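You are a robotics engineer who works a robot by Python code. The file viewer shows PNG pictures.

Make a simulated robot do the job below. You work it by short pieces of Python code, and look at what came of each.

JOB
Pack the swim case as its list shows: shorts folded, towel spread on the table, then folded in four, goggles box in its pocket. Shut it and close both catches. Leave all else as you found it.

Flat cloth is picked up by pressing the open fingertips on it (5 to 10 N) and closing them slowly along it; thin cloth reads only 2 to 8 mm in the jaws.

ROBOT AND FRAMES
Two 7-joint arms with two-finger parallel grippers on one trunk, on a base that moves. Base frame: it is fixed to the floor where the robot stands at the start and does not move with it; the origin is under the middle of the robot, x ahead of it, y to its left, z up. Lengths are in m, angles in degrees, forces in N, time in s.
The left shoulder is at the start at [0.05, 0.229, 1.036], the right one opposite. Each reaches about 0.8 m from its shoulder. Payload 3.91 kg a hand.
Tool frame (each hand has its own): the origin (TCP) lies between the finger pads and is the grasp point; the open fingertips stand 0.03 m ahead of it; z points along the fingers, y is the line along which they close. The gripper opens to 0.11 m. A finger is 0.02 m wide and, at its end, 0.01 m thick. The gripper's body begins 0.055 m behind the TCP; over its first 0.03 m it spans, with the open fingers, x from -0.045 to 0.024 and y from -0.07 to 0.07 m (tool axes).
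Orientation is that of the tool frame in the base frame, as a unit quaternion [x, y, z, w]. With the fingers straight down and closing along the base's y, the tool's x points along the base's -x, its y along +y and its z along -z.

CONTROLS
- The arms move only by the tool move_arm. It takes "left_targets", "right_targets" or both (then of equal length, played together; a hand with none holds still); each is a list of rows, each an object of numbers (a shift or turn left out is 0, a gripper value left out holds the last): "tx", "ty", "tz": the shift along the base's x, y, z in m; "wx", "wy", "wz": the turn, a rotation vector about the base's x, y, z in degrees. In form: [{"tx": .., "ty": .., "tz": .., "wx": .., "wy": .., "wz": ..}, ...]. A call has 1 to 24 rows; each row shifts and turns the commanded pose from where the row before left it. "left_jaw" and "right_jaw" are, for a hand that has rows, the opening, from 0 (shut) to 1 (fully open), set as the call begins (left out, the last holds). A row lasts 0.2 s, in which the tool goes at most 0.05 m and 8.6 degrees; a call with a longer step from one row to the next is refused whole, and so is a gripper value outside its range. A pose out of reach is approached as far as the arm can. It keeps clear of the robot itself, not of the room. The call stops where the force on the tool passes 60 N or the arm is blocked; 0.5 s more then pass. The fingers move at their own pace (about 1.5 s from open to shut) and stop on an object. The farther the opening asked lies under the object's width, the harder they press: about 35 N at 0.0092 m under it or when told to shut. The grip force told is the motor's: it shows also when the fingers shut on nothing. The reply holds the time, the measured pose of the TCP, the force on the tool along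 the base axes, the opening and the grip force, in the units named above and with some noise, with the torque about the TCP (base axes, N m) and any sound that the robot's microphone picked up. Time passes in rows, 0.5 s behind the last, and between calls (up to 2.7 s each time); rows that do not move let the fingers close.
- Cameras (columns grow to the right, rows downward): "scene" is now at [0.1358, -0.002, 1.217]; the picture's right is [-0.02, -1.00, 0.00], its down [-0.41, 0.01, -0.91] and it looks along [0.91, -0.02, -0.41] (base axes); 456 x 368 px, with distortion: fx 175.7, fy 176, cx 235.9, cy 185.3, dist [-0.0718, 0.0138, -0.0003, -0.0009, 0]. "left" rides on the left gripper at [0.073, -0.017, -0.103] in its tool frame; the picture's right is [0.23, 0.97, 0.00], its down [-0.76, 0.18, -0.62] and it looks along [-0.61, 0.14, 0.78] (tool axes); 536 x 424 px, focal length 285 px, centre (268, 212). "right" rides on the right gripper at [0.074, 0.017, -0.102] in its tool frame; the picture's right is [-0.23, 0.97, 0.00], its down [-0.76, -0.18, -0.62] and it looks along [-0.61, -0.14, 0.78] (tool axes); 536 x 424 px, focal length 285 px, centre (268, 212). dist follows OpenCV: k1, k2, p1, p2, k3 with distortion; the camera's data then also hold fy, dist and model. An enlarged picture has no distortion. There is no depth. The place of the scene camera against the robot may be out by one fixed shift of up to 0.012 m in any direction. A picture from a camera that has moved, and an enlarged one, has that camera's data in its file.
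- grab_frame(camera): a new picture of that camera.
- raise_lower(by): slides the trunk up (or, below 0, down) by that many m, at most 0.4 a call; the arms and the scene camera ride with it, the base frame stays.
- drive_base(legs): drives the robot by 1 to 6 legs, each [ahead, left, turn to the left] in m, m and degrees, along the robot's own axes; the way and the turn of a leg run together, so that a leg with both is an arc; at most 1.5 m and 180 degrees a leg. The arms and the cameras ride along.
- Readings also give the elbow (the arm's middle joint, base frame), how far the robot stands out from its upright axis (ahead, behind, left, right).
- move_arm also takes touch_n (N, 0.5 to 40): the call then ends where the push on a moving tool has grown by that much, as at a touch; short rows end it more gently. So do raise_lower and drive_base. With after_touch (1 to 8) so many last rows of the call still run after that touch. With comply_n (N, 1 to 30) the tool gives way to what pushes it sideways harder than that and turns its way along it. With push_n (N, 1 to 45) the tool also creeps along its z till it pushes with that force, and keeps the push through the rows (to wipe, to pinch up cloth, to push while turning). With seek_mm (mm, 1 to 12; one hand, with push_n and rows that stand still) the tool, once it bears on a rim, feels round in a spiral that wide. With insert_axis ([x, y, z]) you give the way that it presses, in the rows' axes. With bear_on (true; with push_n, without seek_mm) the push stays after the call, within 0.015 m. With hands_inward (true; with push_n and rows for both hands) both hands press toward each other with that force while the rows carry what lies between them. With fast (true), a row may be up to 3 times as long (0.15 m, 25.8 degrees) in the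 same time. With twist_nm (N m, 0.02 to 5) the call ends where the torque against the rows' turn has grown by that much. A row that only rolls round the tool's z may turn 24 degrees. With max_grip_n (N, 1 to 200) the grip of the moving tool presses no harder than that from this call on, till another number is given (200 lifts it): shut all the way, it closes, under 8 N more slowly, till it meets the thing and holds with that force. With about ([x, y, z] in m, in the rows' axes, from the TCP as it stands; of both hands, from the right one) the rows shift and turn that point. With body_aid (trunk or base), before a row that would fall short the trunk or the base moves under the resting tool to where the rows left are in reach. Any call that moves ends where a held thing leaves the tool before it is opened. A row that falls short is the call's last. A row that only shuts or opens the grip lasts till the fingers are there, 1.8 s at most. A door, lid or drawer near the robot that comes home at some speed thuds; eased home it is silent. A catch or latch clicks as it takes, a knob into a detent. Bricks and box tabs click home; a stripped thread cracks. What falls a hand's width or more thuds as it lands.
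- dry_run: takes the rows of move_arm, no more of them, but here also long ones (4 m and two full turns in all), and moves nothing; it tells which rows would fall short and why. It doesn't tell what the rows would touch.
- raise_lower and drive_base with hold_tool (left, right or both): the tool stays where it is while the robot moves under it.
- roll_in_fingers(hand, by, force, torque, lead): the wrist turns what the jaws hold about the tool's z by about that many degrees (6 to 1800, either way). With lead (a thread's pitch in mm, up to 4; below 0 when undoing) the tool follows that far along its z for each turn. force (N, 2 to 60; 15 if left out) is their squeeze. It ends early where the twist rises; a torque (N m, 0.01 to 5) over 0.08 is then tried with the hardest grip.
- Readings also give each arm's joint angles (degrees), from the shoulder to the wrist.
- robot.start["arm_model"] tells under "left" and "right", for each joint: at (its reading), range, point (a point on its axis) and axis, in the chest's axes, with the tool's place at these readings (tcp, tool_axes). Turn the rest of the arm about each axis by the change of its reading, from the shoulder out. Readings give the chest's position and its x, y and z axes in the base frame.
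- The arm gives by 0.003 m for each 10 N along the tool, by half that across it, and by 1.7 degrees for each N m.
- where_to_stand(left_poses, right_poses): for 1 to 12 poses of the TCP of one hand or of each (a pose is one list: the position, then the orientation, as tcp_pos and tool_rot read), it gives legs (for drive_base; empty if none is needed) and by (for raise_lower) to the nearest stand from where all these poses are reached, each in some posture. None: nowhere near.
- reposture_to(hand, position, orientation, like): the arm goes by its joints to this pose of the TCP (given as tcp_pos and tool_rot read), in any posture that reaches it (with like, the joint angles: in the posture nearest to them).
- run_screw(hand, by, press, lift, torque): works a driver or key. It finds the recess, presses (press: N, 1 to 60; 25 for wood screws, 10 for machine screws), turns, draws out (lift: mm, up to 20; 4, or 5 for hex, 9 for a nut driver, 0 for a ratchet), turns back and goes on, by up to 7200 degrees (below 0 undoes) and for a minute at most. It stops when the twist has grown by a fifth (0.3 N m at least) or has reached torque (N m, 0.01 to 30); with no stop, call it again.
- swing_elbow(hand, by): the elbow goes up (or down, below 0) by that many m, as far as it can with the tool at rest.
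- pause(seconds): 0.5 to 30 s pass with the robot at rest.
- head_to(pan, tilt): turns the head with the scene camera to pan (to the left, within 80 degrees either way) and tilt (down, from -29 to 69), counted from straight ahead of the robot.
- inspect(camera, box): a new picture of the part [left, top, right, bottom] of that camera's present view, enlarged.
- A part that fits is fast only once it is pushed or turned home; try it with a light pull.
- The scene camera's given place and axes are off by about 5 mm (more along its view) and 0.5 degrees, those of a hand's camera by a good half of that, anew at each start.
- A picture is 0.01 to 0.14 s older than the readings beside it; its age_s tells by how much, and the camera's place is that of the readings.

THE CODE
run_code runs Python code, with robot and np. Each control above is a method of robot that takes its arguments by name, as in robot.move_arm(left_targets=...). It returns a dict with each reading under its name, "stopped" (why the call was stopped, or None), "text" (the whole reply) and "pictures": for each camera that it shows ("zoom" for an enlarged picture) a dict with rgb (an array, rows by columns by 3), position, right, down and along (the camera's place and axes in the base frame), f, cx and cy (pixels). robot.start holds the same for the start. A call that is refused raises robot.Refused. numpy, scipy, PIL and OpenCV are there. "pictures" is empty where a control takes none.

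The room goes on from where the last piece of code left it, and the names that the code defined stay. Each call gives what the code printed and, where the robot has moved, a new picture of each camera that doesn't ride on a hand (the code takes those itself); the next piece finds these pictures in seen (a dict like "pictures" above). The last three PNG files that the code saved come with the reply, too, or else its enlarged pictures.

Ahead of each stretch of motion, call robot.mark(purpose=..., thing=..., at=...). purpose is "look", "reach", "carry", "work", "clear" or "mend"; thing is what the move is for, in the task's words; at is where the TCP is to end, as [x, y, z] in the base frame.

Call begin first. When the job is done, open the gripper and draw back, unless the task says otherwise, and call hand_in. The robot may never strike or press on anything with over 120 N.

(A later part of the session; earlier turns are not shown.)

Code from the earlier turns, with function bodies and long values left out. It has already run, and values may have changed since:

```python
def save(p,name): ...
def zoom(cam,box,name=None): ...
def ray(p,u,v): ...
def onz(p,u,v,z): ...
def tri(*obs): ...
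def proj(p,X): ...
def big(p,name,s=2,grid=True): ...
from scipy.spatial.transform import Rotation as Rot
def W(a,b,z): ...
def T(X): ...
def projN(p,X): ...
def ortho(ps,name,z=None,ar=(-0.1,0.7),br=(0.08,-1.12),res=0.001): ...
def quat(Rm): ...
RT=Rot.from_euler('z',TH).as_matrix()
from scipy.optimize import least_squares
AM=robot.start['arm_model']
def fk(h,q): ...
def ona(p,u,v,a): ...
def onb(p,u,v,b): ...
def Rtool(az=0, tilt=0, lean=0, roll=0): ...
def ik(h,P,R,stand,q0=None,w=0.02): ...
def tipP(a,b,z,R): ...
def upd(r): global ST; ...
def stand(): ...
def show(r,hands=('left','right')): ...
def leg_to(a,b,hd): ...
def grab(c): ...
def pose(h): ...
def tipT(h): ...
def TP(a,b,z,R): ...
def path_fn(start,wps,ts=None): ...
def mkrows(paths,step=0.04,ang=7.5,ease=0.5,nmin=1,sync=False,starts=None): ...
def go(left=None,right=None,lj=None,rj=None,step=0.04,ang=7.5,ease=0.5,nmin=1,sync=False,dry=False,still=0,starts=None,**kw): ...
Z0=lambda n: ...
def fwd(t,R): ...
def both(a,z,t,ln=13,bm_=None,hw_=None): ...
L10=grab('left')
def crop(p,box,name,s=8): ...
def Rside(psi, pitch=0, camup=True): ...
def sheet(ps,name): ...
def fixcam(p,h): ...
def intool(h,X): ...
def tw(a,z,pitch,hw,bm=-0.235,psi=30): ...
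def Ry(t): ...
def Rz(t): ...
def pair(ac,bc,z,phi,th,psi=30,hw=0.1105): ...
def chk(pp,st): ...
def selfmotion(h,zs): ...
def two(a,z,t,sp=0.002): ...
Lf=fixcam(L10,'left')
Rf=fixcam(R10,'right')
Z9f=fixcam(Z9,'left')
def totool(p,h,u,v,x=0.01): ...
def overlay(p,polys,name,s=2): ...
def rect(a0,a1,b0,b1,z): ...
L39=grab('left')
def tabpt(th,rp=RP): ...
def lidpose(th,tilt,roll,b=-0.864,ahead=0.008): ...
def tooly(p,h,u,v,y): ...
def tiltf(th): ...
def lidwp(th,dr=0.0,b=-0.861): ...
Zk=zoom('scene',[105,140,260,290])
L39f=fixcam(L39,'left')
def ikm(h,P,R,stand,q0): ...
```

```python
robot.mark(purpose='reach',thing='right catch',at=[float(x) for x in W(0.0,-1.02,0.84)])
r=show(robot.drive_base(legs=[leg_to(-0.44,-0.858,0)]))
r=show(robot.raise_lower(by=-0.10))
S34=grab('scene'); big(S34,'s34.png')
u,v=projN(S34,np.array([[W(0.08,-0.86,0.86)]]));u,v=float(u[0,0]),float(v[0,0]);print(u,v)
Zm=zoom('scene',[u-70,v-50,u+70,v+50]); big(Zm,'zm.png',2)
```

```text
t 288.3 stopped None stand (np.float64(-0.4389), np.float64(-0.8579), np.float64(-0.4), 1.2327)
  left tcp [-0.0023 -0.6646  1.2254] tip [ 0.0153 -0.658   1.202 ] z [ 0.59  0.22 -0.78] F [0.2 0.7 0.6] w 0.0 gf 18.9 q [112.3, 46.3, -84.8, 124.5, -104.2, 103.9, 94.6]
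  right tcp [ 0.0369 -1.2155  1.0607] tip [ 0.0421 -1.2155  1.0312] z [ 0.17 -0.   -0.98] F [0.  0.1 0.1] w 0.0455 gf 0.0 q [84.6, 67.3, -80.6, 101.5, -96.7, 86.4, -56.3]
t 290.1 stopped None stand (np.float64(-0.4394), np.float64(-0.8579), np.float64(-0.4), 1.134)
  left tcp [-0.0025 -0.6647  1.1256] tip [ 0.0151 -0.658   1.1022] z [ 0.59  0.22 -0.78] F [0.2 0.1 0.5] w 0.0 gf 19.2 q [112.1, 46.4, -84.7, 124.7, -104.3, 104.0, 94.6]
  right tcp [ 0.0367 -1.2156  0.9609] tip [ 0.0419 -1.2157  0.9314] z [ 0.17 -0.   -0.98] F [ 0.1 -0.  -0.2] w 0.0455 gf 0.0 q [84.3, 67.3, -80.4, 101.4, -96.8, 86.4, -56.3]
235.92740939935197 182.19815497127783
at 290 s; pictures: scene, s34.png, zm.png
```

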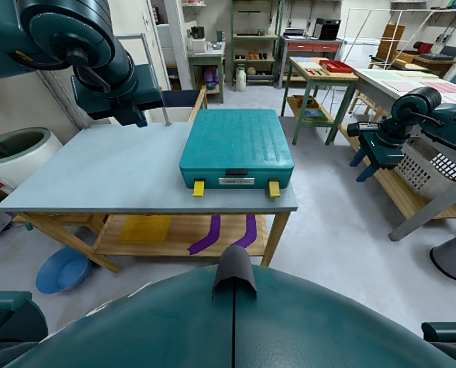

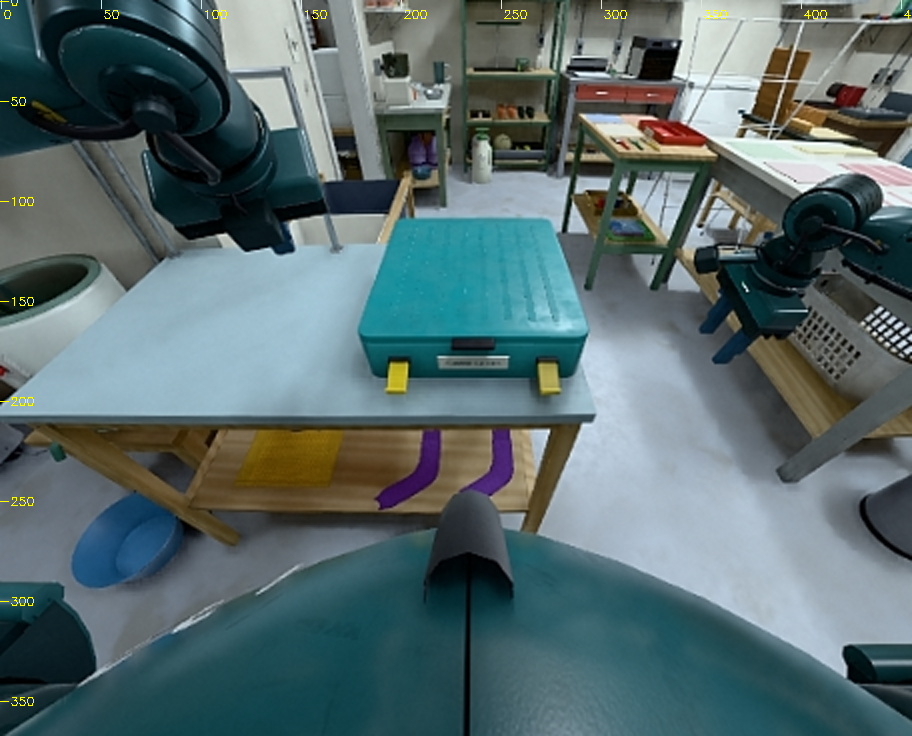

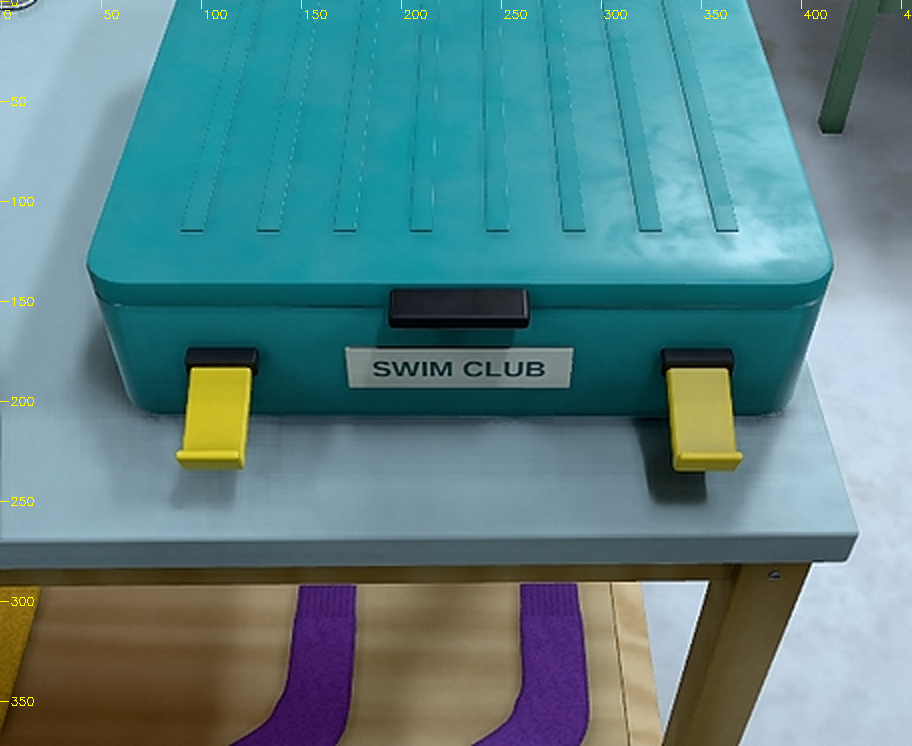

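```python
af=T(onz(Zm,228,208,0.80))[0];print('front',af,'table edge',T(onz(Zm,228,269,0.80)))
for nm,(u,v),a in (('lid top',(150,141),af),('seam',(150,152),af),('block top L',(110,174),af),('root L',(109.5,184),af-0.013),('root R',(348.5,185),af-0.013)):
    print(nm,ona(Zm,u,v,a).round(4))
for z in (0.825,0.83,0.835):
    print(z,'end',T(onz(Zm,105,234,z)).round(4),T(onz(Zm,354,235,z)).round(4),'lip',T(onz(Zm,105,225,z+0.015)).round(4))
RcR=Rtool(45,50,0,180);RcL=Rtool(-45,50,0,180);RsL=Rtool(-45,25,0,180);RsR=Rtool(45,25,0,180)
wl=[TP(0.13,-0.83,1.02,Rtool(-30,30,0,180)),TP(0.18,-0.92,0.915,RsL)]
wr=[TP(-0.01,-1.10,0.885,Rtool(65,35,0,180)),TP(-0.012,-1.025,0.835,RcR)]
d=go(left=wl,right=wr,dry=True)
if 'every row' in d['text']:
    r=go(left=wl,right=wr,rj=0.0)
    R45=grab('right'); big(R45,'r45.png'); L45=grab('left'); big(L45,'l45.png')
    Zn=zoom('scene',[166,132,306,232]); big(Zn,'zn.png',2)
```

```text
front 0.10388107448171337 table edge [ 0.0195 -0.8599  0.8   ]
lid top [ 0.1039 -0.7826  0.9014]
seam [ 0.1039 -0.7811  0.8865]
block top L [ 0.1039 -0.7356  0.8553]
root L [ 0.0909 -0.7365  0.8535]
root R [ 0.0909 -0.9877  0.8497]
0.825 end [ 0.0467 -0.7334  0.825 ] [ 0.0431 -0.9898  0.825 ] lip [ 0.0462 -0.7359  0.84  ]
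0.83 end [ 0.0427 -0.7348  0.83  ] [ 0.0391 -0.9883  0.83  ] lip [ 0.042  -0.7373  0.845 ]
0.835 end [ 0.0386 -0.7362  0.835 ] [ 0.035  -0.9868  0.835 ] lip [ 0.0378 -0.7386  0.85  ]
dry 13 every row is in reach
t 293.9 stopped None stand (np.float64(-0.4394), np.float64(-0.8579), np.float64(-0.4), 1.1337)
  left tcp [ 0.172  -0.9107  0.9415] tip [ 0.1809 -0.9196  0.9143] z [ 0.3  -0.3  -0.91] F [0.2 0.5 0.7] w 0.0 gf 18.4 q [86.7, 4.5, -87.9, 57.8, -97.7, 65.1, 9.7]
  right tcp [-0.0276 -1.0407  0.8535] tip [-0.0113 -1.0244  0.8343] z [ 0.54  0.54 -0.64] F [0.2 0.4 0.2] w 0.0 gf 25.6 q [52.1, 72.1, -82.5, 126.3, -137.5, 26.0, 26.3]
  > left joints allow a turn about the tool's z of: [180.0, -160.0]
  > right joints allow a turn about the tool's z of: [210.0, -230.0]
at 294 s; pictures: scene, r45.png, l45.png, zn.png
```

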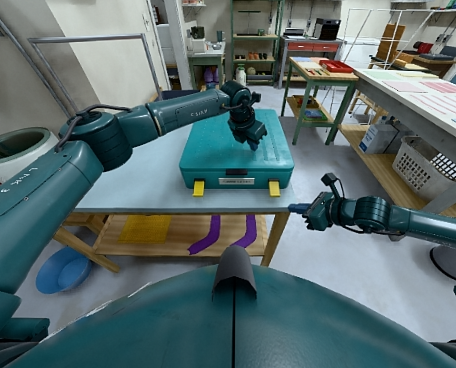

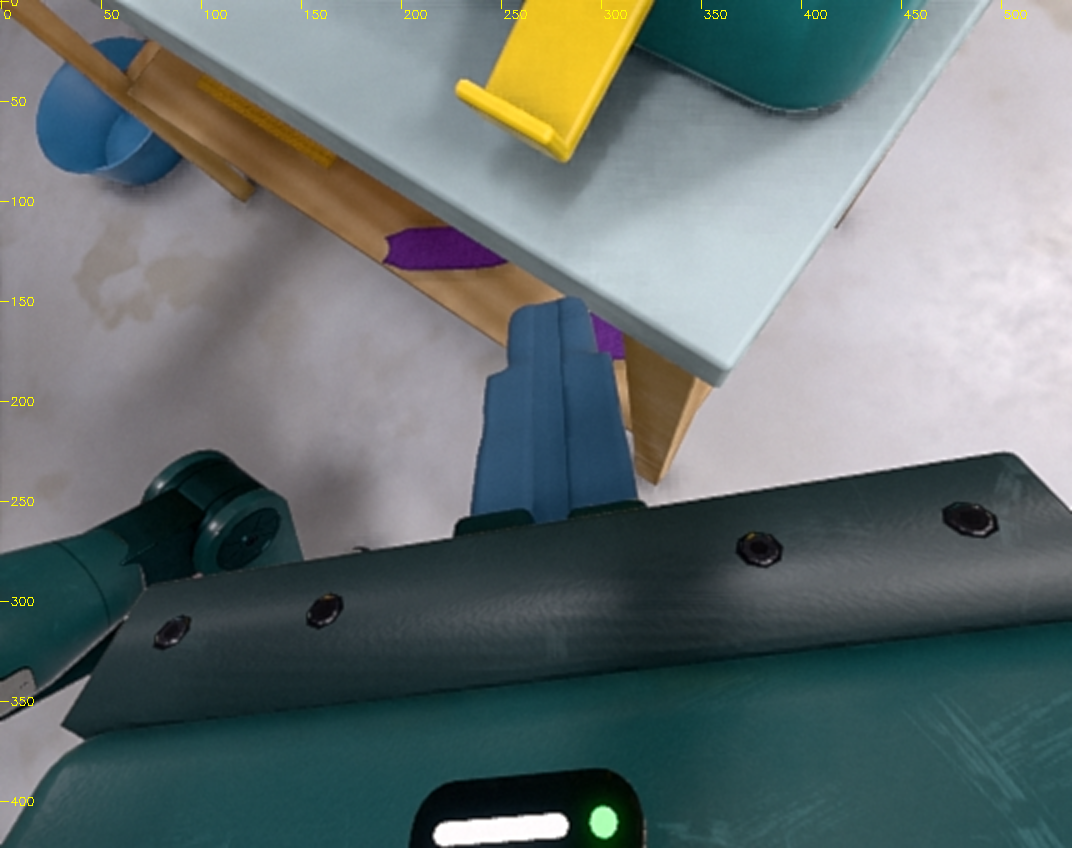

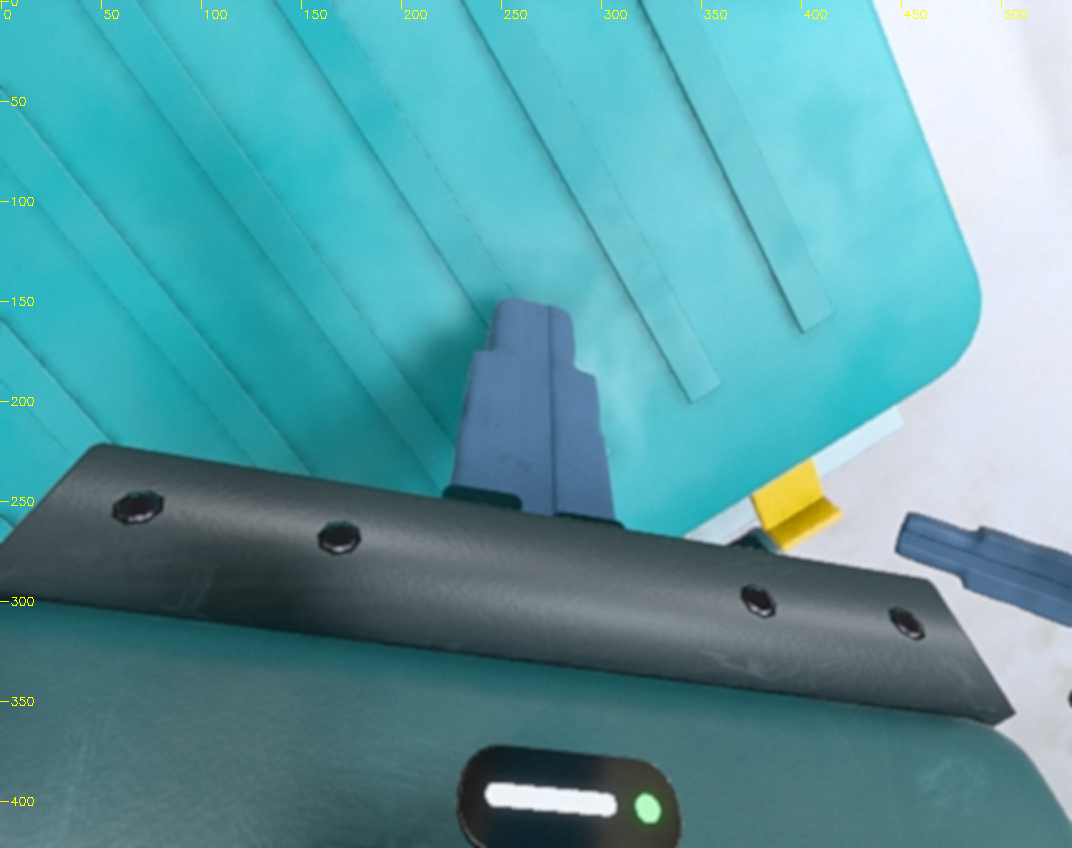

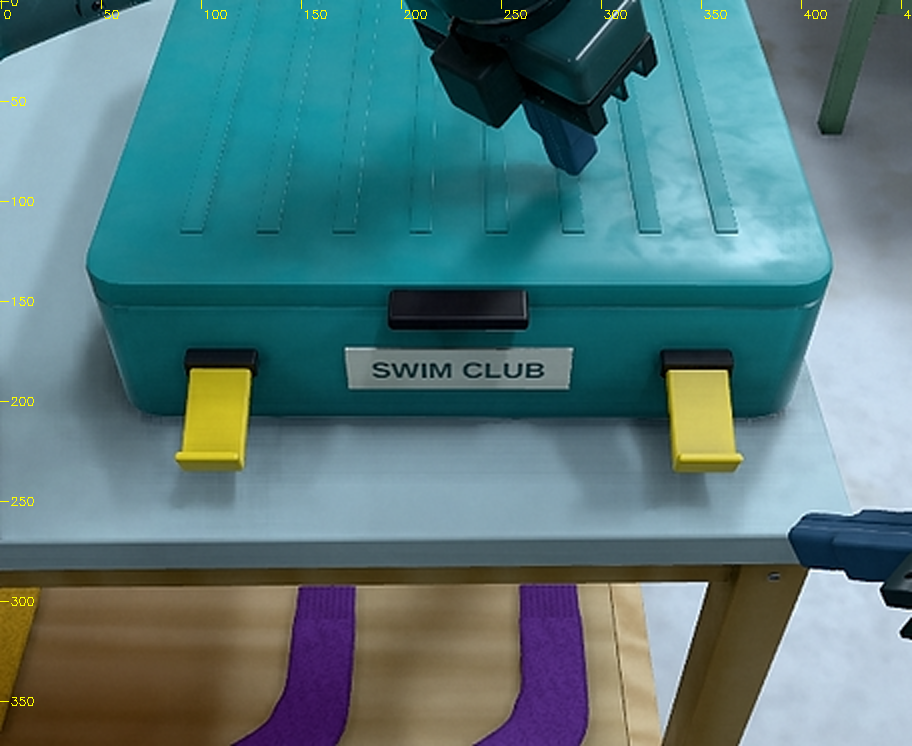

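```python
R45f=fixcam(R45,'right');L45f=fixcam(L45,'left')
pts={'lipL':((229,42),(391,274),(337,228)),'lipR':((274,66),(421,254),(370,228)),'tipL':((258,153),(448,274),(395,267)),'tipR':((287,148),(455,257),(402,257))}
for k,(a,b,c) in pts.items():
    X1,e1=tri((R45f,*a),(L45f,*b));X2,e2=tri((R45f,*a),(Zn,*c));X3,e3=tri((L45f,*b),(Zn,*c))
    print(k,'RL',T(X1).round(4),e1[0],'RS',T(X2).round(4),e2[0],'LS',T(X3).round(4),e3[0])
P,R=pose('right'); print('tip top edge',T(P+0.03*R[:,2]+0.01*R[:,0]+0.008*R[:,1]).round(4),T(P+0.03*R[:,2]+0.01*R[:,0]-0.008*R[:,1]).round(4))
for z in (0.80,0.805): print('case foot',T(onz(R45f,330,29,z)).round(4),T(onz(R45f,360,44,z)).round(4),'table edge',T(onz(R45f,250,122,z)).round(4))
for z in (0.825,0.83,0.835): print(z,'endR',T(onz(R45f,283,80,z)).round(4),'lipL/R',T(onz(R45f,229,42,z+0.015)).round(4),T(onz(R45f,274,66,z+0.015)).round(4))
```

```text
lipL RL [ 0.0311 -0.9632  0.8457] 0.0006 RS [ 0.0289 -0.967   0.8521] 0.0013 LS [ 0.0332 -0.9655  0.8484] 0.0024
lipR RL [ 0.0318 -0.9944  0.8453] 0.0011 RS [ 0.0272 -0.9984  0.8545] 0.0009 LS [ 0.0334 -0.9976  0.8474] 0.003
tipL RL [-0.0096 -1.0118  0.8357] 0.0006 RS [-0.0123 -1.0158  0.8464] 0.0001 LS [-0.0077 -1.015   0.8385] 0.0036
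tipR RL [ 0.0016 -1.024   0.8353] 0.0016 RS [-0.0013 -1.0256  0.8456] 0.001 LS [ 0.0046 -1.026   0.8382] 0.002
tip top edge [-0.0012 -1.0256  0.842 ] [-0.0125 -1.0142  0.842 ]
case foot [ 0.0985 -0.984   0.8   ] [ 0.098  -1.0084  0.8   ] table edge [ 0.0127 -0.9774  0.8   ]
case foot [ 0.0946 -0.9864  0.805 ] [ 0.0941 -1.0102  0.805 ] table edge [ 0.0112 -0.9801  0.805 ]
0.825 endR [ 0.0373 -0.9917  0.825 ] lipL/R [ 0.034  -0.9578  0.84  ] [ 0.0341 -0.9902  0.84  ]
0.83 endR [ 0.0348 -0.9943  0.83  ] lipL/R [ 0.0313 -0.962   0.845 ] [ 0.0314 -0.9932  0.845 ]
0.835 endR [ 0.0322 -0.997   0.835 ] lipL/R [ 0.0286 -0.9662  0.85  ] [ 0.0287 -0.9962  0.85  ]
at 294 s; pictures: none, as the robot has not moved
```

```python
robot.mark(purpose='work',thing='swim case (steady it)',at=[float(x) for x in W(0.172,-0.911,0.927)])
try:
    r=show(robot.move_arm(left_targets=[{'tx':0.0}]*5,push_n=28,insert_axis=[0,0,-1],bear_on=True),['left'])
except robot.Refused as e:
    print('refused',e)
```

```text
t 295.1 stopped None stand (np.float64(-0.4394), np.float64(-0.8579), np.float64(-0.4), 1.1344)
  left tcp [ 0.1714 -0.9103  0.9315] tip [ 0.1808 -0.9195  0.9045] z [ 0.31 -0.31 -0.9 ] F [-2.4  3.9 24.4] w 0.0 gf 18.8 q [85.4, 4.7, -88.4, 58.0, -98.9, 63.2, 9.9]
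  > left joints allow a turn about the tool's z of: [180.0, -160.0]
at 295 s; pictures: scene
```

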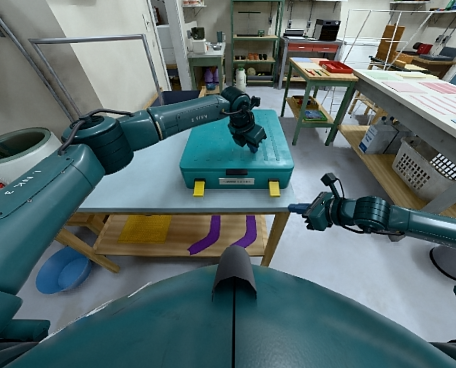

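```python
def sweep(Hc,bc,sg,R,phi_end=72):
    # Hc hinge (a,z); bc lever centre; sg=+1 right hand (comes from -b), -1 left hand
    w=[]
    for ph in (-21,-8,5,18,30):
        C=Hc+0.058*np.array([-np.cos(np.radians(ph)),np.sin(np.radians(ph))])
        w.append(TP(C[0]+0.005,bc-sg*0.0105,C[1]-0.0175,R))
    for ph in np.linspace(30,phi_end,4)[1:]:
        f=(ph-30)/60; rr=0.040+0.007*f
        K=Hc+rr*np.array([-np.cos(np.radians(ph)),np.sin(np.radians(ph))])+0.002*np.array([-np.sin(np.radians(ph)),-np.cos(np.radians(ph))])
        w.append(TP(K[0]-0.0102,bc-sg*(0.0105-0.0105*min(1,f*1.5)),K[1]-0.0077,R))
    return w
HcR=np.array([0.086,0.855])
w=sweep(HcR,-0.9815,1,RcR)
print([T(p+0.03*R[:,2]).round(4) for p,R in w])
robot.mark(purpose='work',thing='right catch',at=[float(x) for x in tipP(0.074,-0.9815,0.894,RcR)])
wp=[TP(0.018,-1.006,0.8185,RcR)]+w
d=go(right=wp,dry=True)
if 'every row' in d['text']:
    r=go(right=wp,step=0.01,touch_n=8)
    show(r,['left'])
    R46=grab('right'); big(R46,'r46.png'); L46=grab('left'); big(L46,'l46.png')
    Zn=zoom('scene',[166,132,306,232]); big(Zn,'zn.png',2)
```

```text
[array([ 0.0369, -0.992 ,  0.8167]), array([ 0.0336, -0.992 ,  0.8294]), array([ 0.0332, -0.992 ,  0.8426]), array([ 0.0358, -0.992 ,  0.8554]), array([ 0.0408, -0.992 ,  0.8665]), array([ 0.0445, -0.9883,  0.8748]), array([ 0.0512, -0.9846,  0.8829]), array([ 0.06  , -0.9815,  0.8894])]
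dry 5 every row is in reach
t 302.3 stopped None stand (np.float64(-0.4394), np.float64(-0.8579), np.float64(-0.4), 1.1335)
  right tcp [ 0.0447 -0.9976  0.908 ] tip [ 0.0609 -0.9813  0.8886] z [ 0.54  0.54 -0.65] F [0.1 0.5 0.1] w 0.0 gf 25.5 q [64.6, 59.1, -80.2, 117.0, -122.1, 37.0, 20.2]
  > right joints allow a turn about the tool's z of: [210.0, -250.0]
t 302.3 stopped None stand (np.float64(-0.4394), np.float64(-0.8579), np.float64(-0.4), 1.1335)
  left tcp [ 0.1714 -0.9104  0.9315] tip [ 0.1808 -0.9196  0.9045] z [ 0.31 -0.31 -0.9 ] F [-2.9  5.3 26.9] w 0.0 gf 19.2 q [85.4, 4.7, -88.4, 58.0, -98.9, 63.2, 10.0]
  > right joints allow a turn about the tool's z of: [210.0, -250.0]
at 302 s; pictures: scene, r46.png, l46.png, zn.png
```

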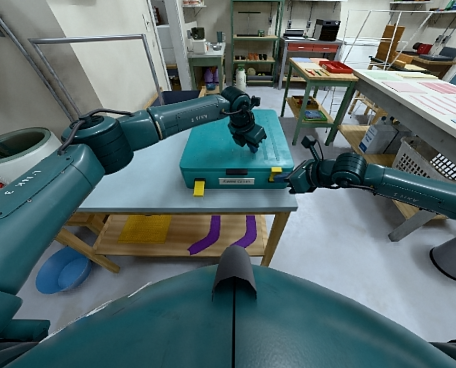

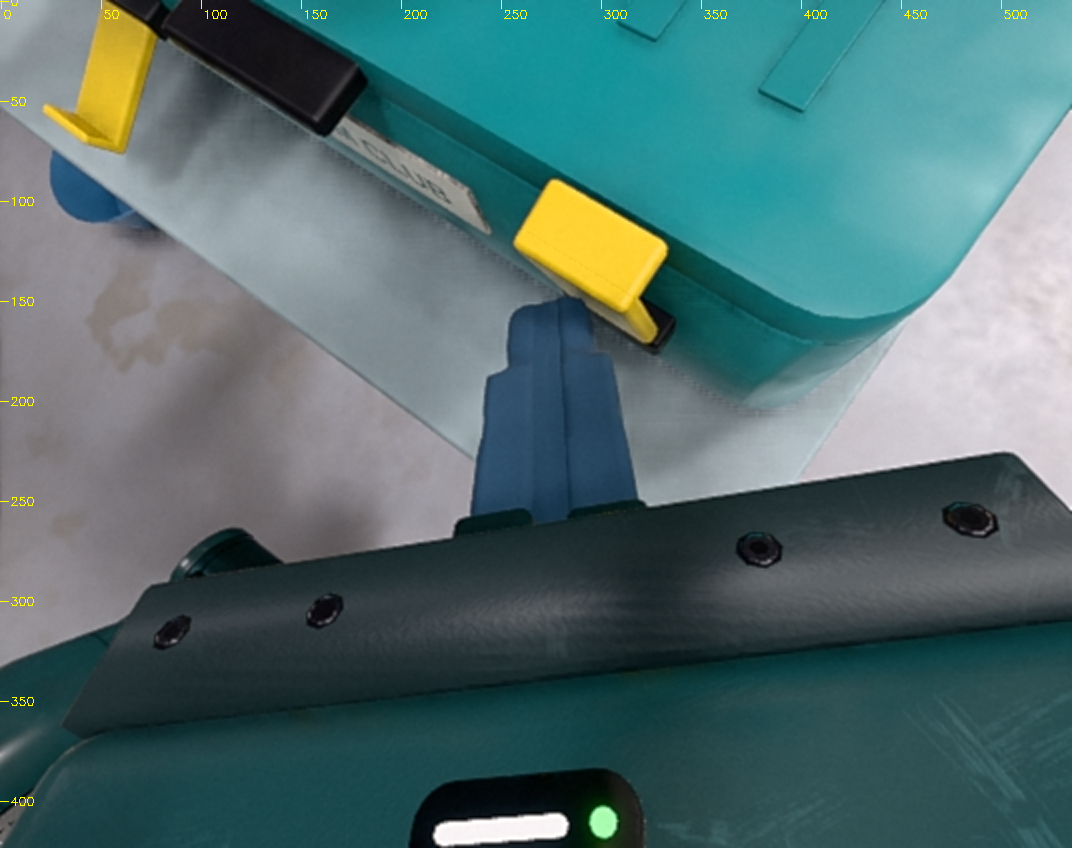

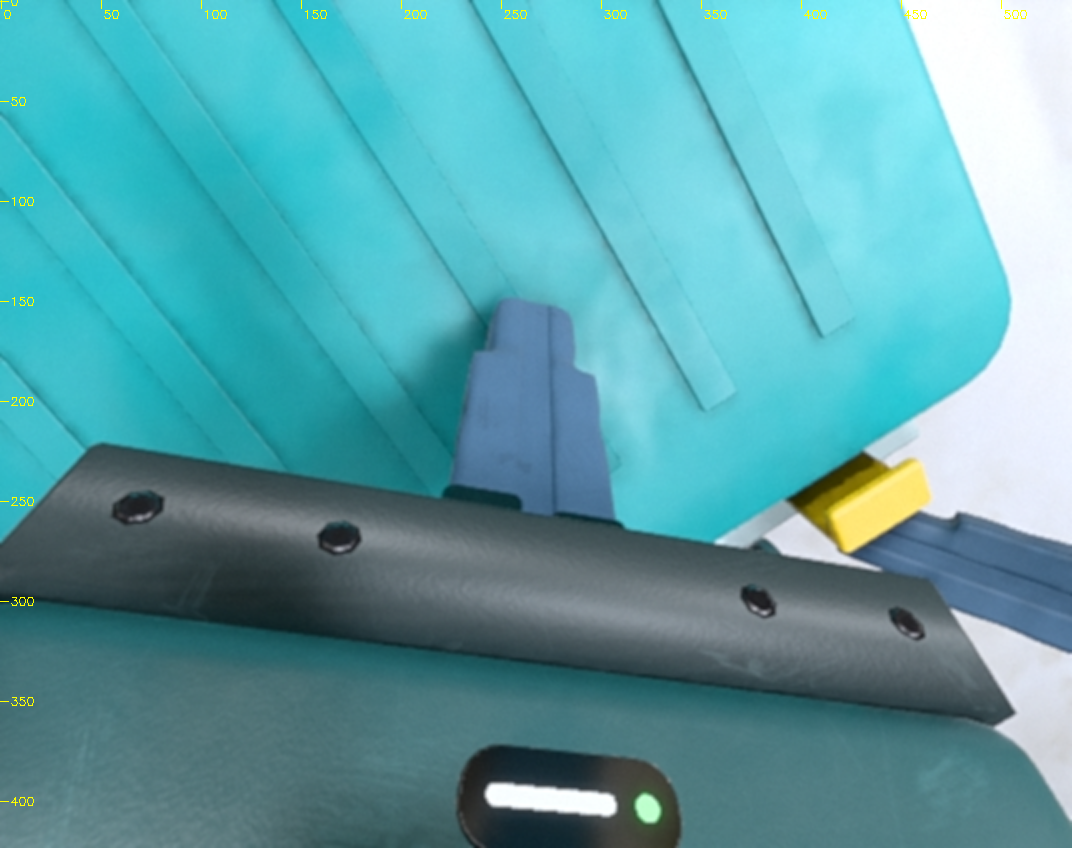

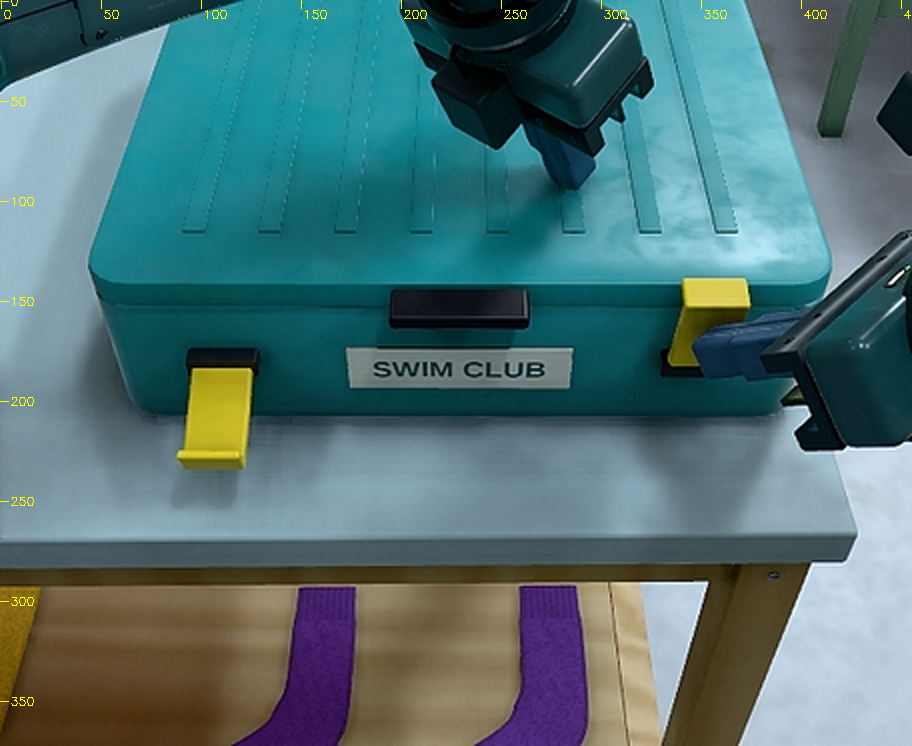

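```python
r=go(right=[TP(0.074,-0.9815,0.893,RcR),TP(0.096,-0.9815,0.893,RcR)],step=0.003,ease=0.0,touch_n=22)
show(r,['left'])
R47=grab('right'); big(R47,'r47.png'); L47=grab('left'); big(L47,'l47.png')
Zn=zoom('scene',[166,132,306,232]); big(Zn,'zn.png',2)
```

```text
t 305.1 stopped stopped in row 12 (right hand): the force on the tool changed by as much as was asked; the commanded pose now lies on the row's line, as far along as the tool got stand (np.float64(-0.4391), np.float64(-0.8578), np.float64(-0.4), 1.1335)
  right tcp [ 0.0621 -0.9987  0.9106] tip [ 0.0781 -0.9826  0.891 ] z [ 0.53  0.54 -0.65] F [-4.7 -0.7 -0.3] w 0.0 gf 25.3 q [65.8, 57.2, -79.7, 113.5, -118.5, 37.8, 17.0]
  > right joints allow a turn about the tool's z of: [210.0, -260.0]
  > heard: click
  > stopped in row 12 (right hand): the force on the tool changed by as much as was asked; the commanded pose now lies on the row's line, as far along as the tool got
t 305.1 stopped stopped in row 12 (right hand): the force on the tool changed by as much as was asked; the commanded pose now lies on the row's line, as far along as the tool got stand (np.float64(-0.4391), np.float64(-0.8578), np.float64(-0.4), 1.1335)
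  left tcp [ 0.1759 -0.9102  0.9311] tip [ 0.1858 -0.9195  0.9043] z [ 0.33 -0.31 -0.89] F [ 8.3  1.6 28.7] w 0.0 gf 18.4 q [85.3, 4.8, -88.5, 57.9, -99.6, 62.2, 10.1]
  > right joints allow a turn about the tool's z of: [210.0, -260.0]
  > heard: click
  > stopped in row 12 (right hand): the force on the tool changed by as much as was asked; the commanded pose now lies on the row's line, as far along as the tool got
at 305 s; pictures: scene, r47.png, l47.png, zn.png
```

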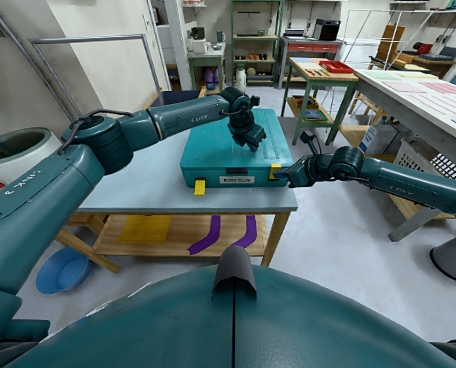

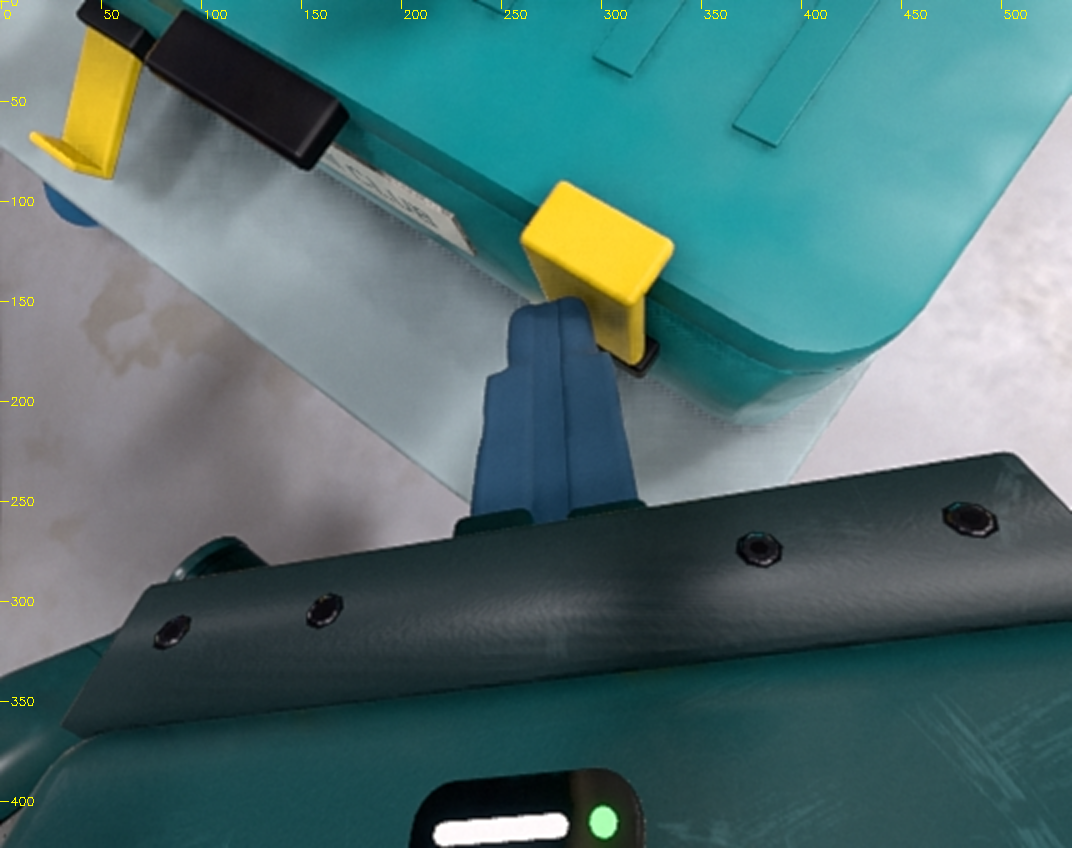

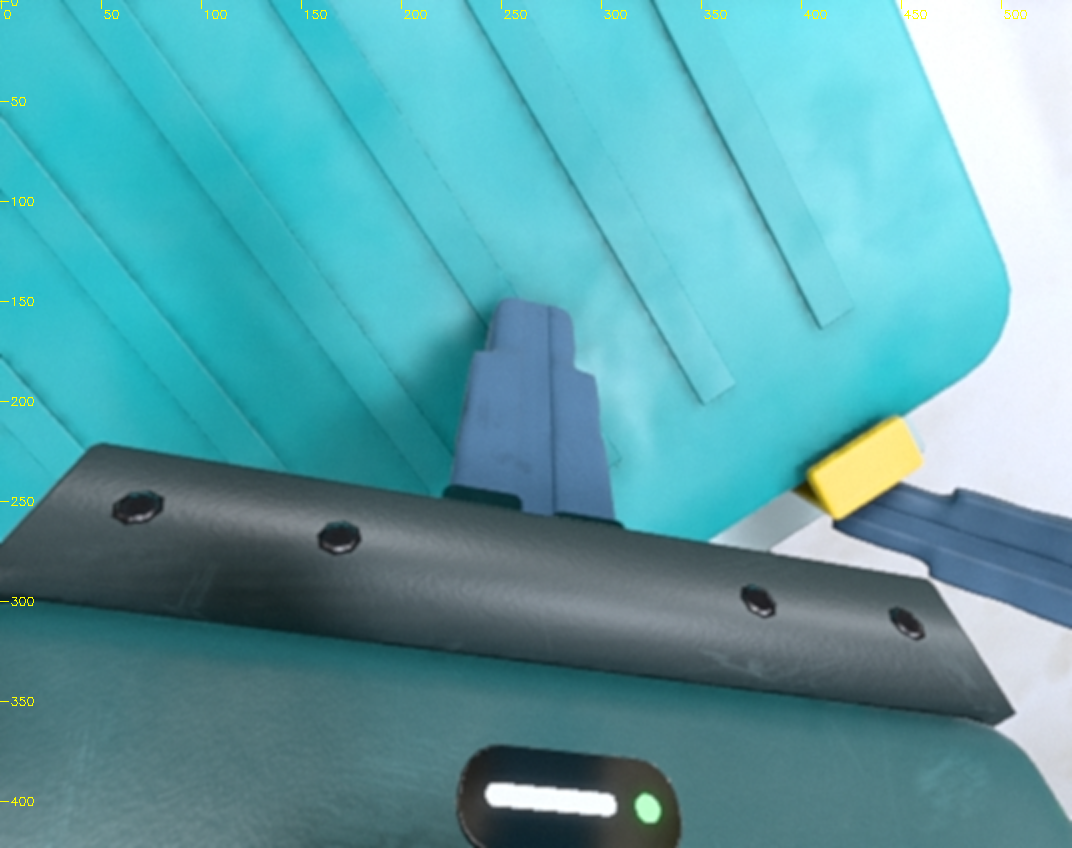

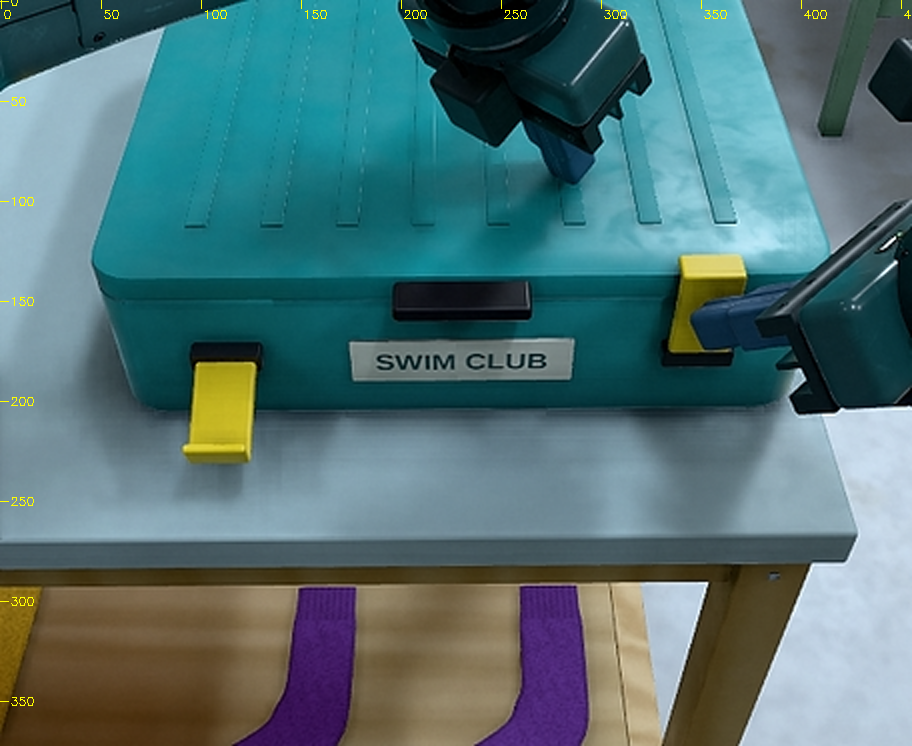

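```python
robot.mark(purpose='reach',thing='left catch',at=[float(x) for x in tipP(-0.005,-0.689,0.83,RcL)])
wl=[TP(0.182,-0.915,0.945,RsL),TP(0.12,-0.80,0.965,Rtool(-45,33,0,180)),TP(0.012,-0.705,0.915,Rtool(-45,45,0,180)),TP(-0.005,-0.689,0.83,RcL)]
wr=[TP(0.056,-0.994,0.90,RcR),TP(0.07,-0.985,0.965,Rtool(45,42,0,180)),TP(0.15,-0.87,0.955,Rtool(45,30,0,180)),TP(0.185,-0.805,0.919,RsR)]
d=go(left=wl,right=wr,dry=True,sync=True)
if 'every row' in d['text']:
    r=go(left=wl,right=wr,sync=True,step=0.03)
    R48=grab('right'); big(R48,'r48.png'); L48=grab('left'); big(L48,'l48.png')
    Zn=zoom('scene',[166,132,306,232]); big(Zn,'zn.png',2)
```

```text
dry 24 every row is in reach
t 313.1 stopped None stand (np.float64(-0.4394), np.float64(-0.8579), np.float64(-0.4), 1.1335)
  left tcp [-0.0257 -0.6736  0.8305] tip [-0.0102 -0.6897  0.8105] z [ 0.52 -0.54 -0.67] F [0.  1.1 0.8] w 0.0 gf 18.7 q [56.8, 70.4, -90.6, 123.7, -141.0, 24.7, 29.9]
  right tcp [ 0.1775 -0.8137  0.9474] tip [ 0.1867 -0.8046  0.9203] z [ 0.31  0.3  -0.9 ] F [0.1 0.1 0.1] w 0.0 gf 25.1 q [84.1, 4.9, -81.8, 57.6, -102.4, 67.9, 7.2]
  > left joints allow a turn about the tool's z of: [230.0, -220.0]
  > right joints allow a turn about the tool's z of: [170.0, -180.0]
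at 313 s; pictures: scene, r48.png, l48.png, zn.png
```

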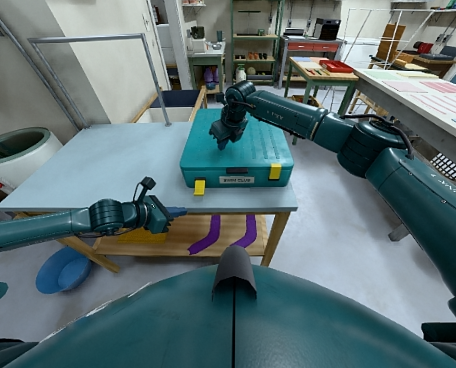

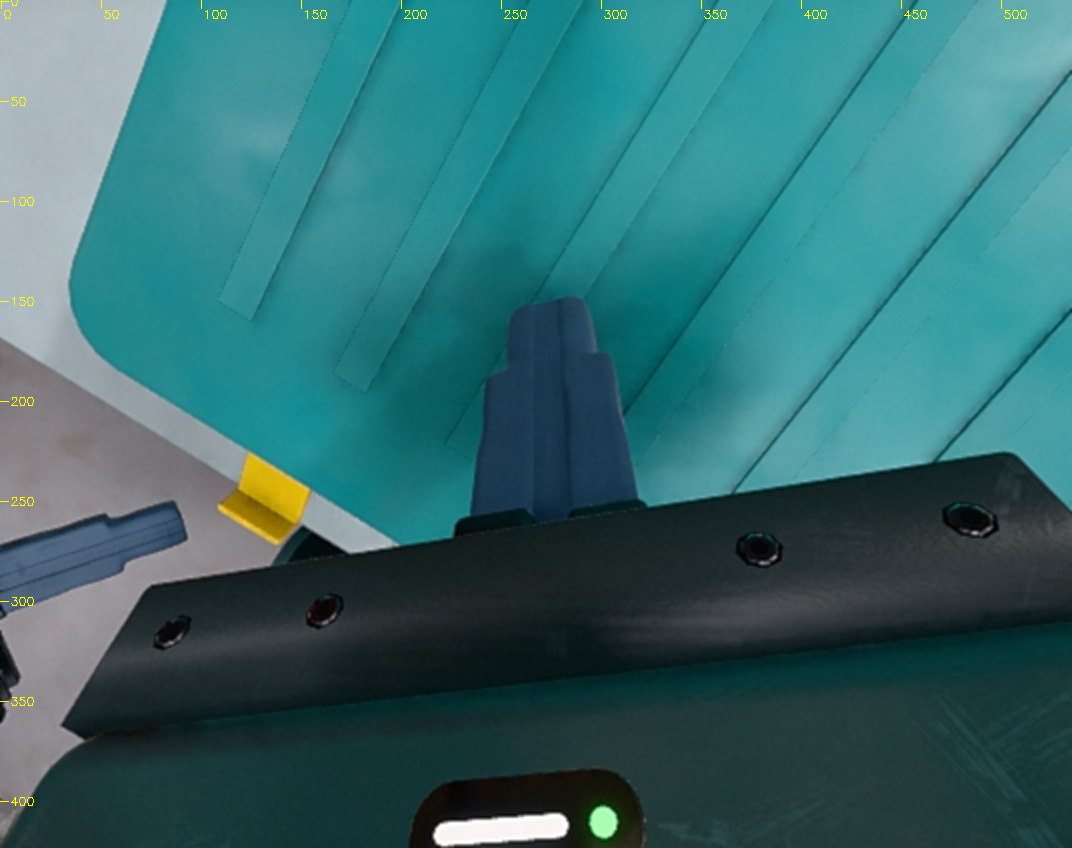

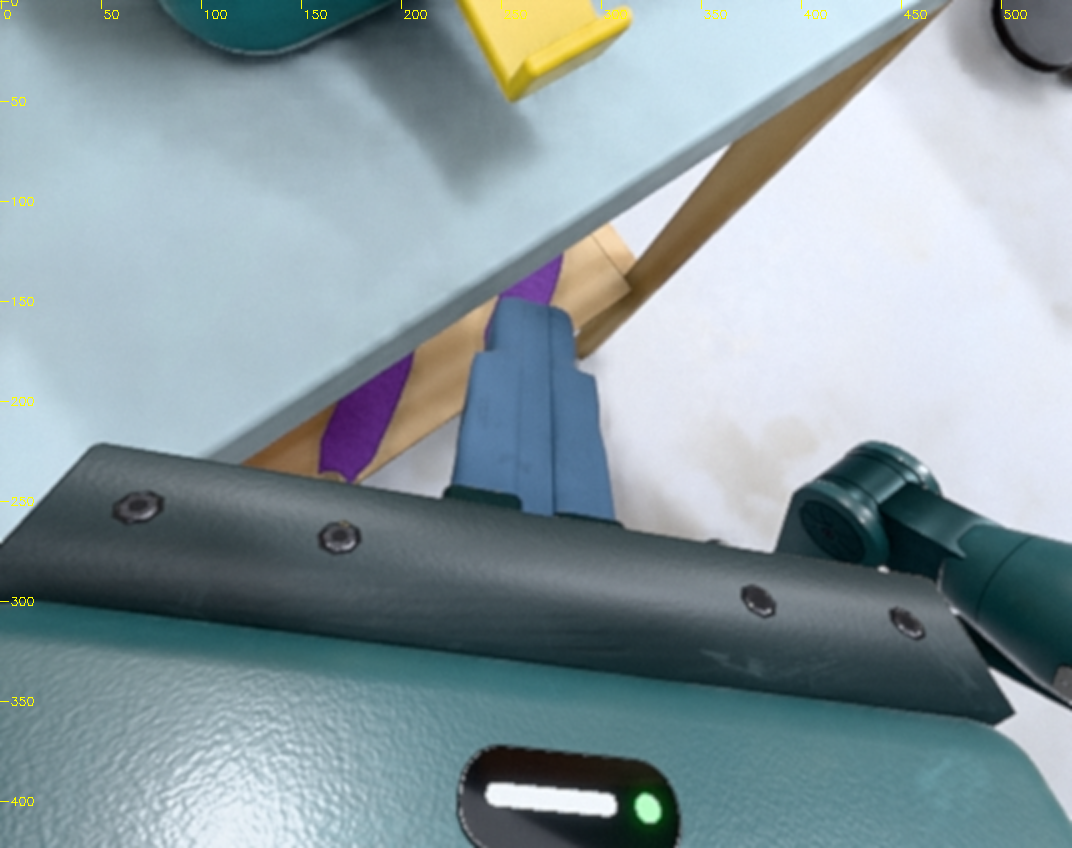

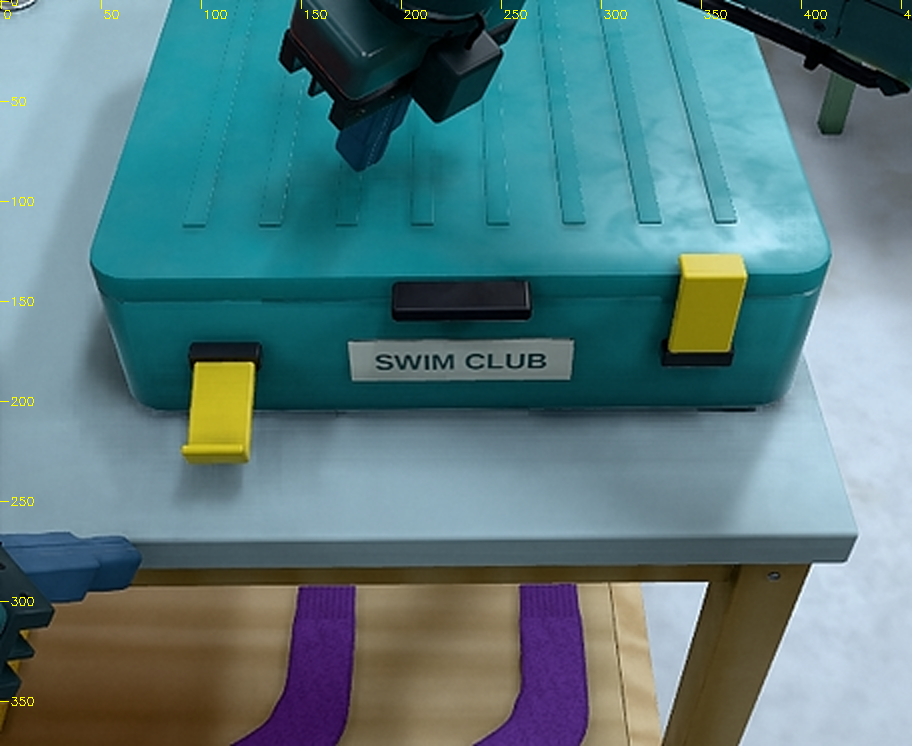

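```python
R48f=fixcam(R48,'right');L48f=fixcam(L48,'left')
pts={'lipL':((109,254),(263,35),(91,224)),'lipR':((138,271),(314,8),(123,224)),'tipL':((87,251),(253,149),(64,270)),'tipR':((93,268),(281,154),(70,279))}
for k,(a,b,c) in pts.items():
    X1,e1=tri((R48f,*a),(L48f,*b));X2,e2=tri((R48f,*a),(Zn,*c));X3,e3=tri((L48f,*b),(Zn,*c))
    print(k,'RL',T(X1).round(4),e1[0],'RS',T(X2).round(4),e2[0],'LS',T(X3).round(4),e3[0])
P,R=pose('left'); print('tip top edge',T(P+0.03*R[:,2]+0.01*R[:,0]+0.008*R[:,1]).round(4),T(P+0.03*R[:,2]+0.01*R[:,0]-0.008*R[:,1]).round(4))
for z in (0.797,0.80): print('case foot',T(onz(L48f,190,3,z)).round(4),'table edge',T(onz(L48f,250,137,z)).round(4))
for z in (0.825,0.83): print(z,'endL',T(onz(L48f,256,50,z)).round(4),'lipL/R',T(onz(L48f,263,35,z+0.015)).round(4),T(onz(L48f,314,8,z+0.015)).round(4))
robot.mark(purpose='work',thing='swim case (steady it)',at=[float(x) for x in W(0.177,-0.814,0.935)])
r=show(robot.move_arm(right_targets=[{'tx':0.0}]*5,push_n=28,insert_axis=[0,0,-1],bear_on=True))
```

```text
lipL RL [ 0.032  -0.7167  0.8431] 0.0025 RS [ 0.0377 -0.7241  0.8526] 0.0017 LS [ 0.0427 -0.7212  0.8377] 0.0055
lipR RL [ 0.0325 -0.7472  0.8422] 0.0022 RS [ 0.0382 -0.754   0.8517] 0.003 LS [ 0.0427 -0.7536  0.8372] 0.0055
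tipL RL [-0.0003 -0.6879  0.8173] 0.0002 RS [ 0.0051 -0.6949  0.8227] 0.0042 LS [ 0.0056 -0.6934  0.812 ] 0.0056
tipR RL [-0.0117 -0.6999  0.8179] 0.0019 RS [-0.0075 -0.7057  0.8241] 0.0018 LS [-0.0063 -0.7027  0.815 ] 0.0046
tip top edge [-0.0112 -0.7     0.818 ] [ 0.0002 -0.6888  0.8179]
case foot [ 0.0999 -0.7176  0.797 ] table edge [ 0.0114 -0.6976  0.797 ]
case foot [ 0.0974 -0.7161  0.8   ] table edge [ 0.0105 -0.6966  0.8   ]
0.825 endL [ 0.0391 -0.7179  0.825 ] lipL/R [ 0.0351 -0.7165  0.84  ] [ 0.0348 -0.747   0.84  ]
0.83 endL [ 0.0363 -0.715   0.83  ] lipL/R [ 0.0321 -0.7133  0.845 ] [ 0.0318 -0.7425  0.845 ]
t 314.4 stopped None stand (np.float64(-0.4394), np.float64(-0.858), np.float64(-0.4), 1.134)
  left tcp [-0.0273 -0.6741  0.8317] tip [-0.0117 -0.6902  0.8118] z [ 0.52 -0.54 -0.66] F [0.3 1.2 1. ] w 0.0 gf 19.0 q [56.7, 70.4, -90.6, 123.6, -141.1, 24.7, 29.9]
  right tcp [ 0.1761 -0.8143  0.9392] tip [ 0.1859 -0.805   0.9124] z [ 0.32  0.31 -0.89] F [-1.8 -2.8 26.6] w 0.0 gf 25.5 q [82.9, 5.4, -82.2, 58.3, -103.4, 66.0, 7.5]
  > right joints allow a turn about the tool's z of: [170.0, -180.0]
at 314 s; pictures: scene
```

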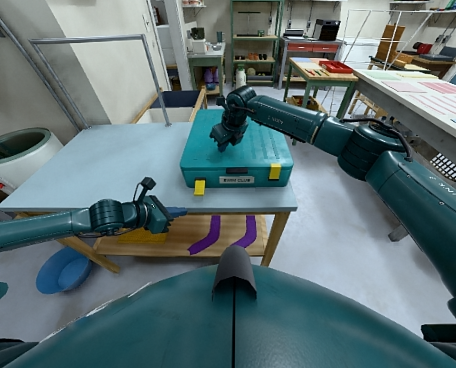

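```python
HcL=np.array([0.0915,0.8475])
w=sweep(HcL,-0.732,-1,RcL)
w[0]=TP(0.0415,-0.7208,0.811,RcL)
robot.mark(purpose='work',thing='left catch',at=[float(x) for x in tipP(0.08,-0.732,0.886,RcL)])
wp=[TP(0.020,-0.7085,0.813,RcL)]+w
d=go(left=wp,dry=True)
if 'every row' in d['text']:
    r=go(left=wp,step=0.01,touch_n=8)
    show(r,['right'])
    L49=grab('left'); big(L49,'l49.png')
    Zn=zoom('scene',[166,132,306,232]); big(Zn,'zn.png',2)
```

```text
dry 5 every row is in reach
t 321.4 stopped None stand (np.float64(-0.4394), np.float64(-0.8579), np.float64(-0.4), 1.1329)
  left tcp [ 0.051  -0.7156  0.9002] tip [ 0.0673 -0.7319  0.8809] z [ 0.54 -0.54 -0.64] F [-0.   1.3  1.2] w 0.0 gf 18.7 q [71.8, 59.2, -90.0, 115.9, -124.4, 32.5, 25.3]
  > left joints allow a turn about the tool's z of: [250.0, -210.0]
t 321.4 stopped None stand (np.float64(-0.4394), np.float64(-0.8579), np.float64(-0.4), 1.1329)
  right tcp [ 0.176  -0.8143  0.9392] tip [ 0.1858 -0.8049  0.9124] z [ 0.32  0.31 -0.89] F [-1.8 -2.7 27.3] w 0.0 gf 25.5 q [83.0, 5.5, -82.1, 58.4, -103.4, 66.1, 7.5]
  > left joints allow a turn about the tool's z of: [250.0, -210.0]
at 321 s; pictures: scene, l49.png, zn.png
```

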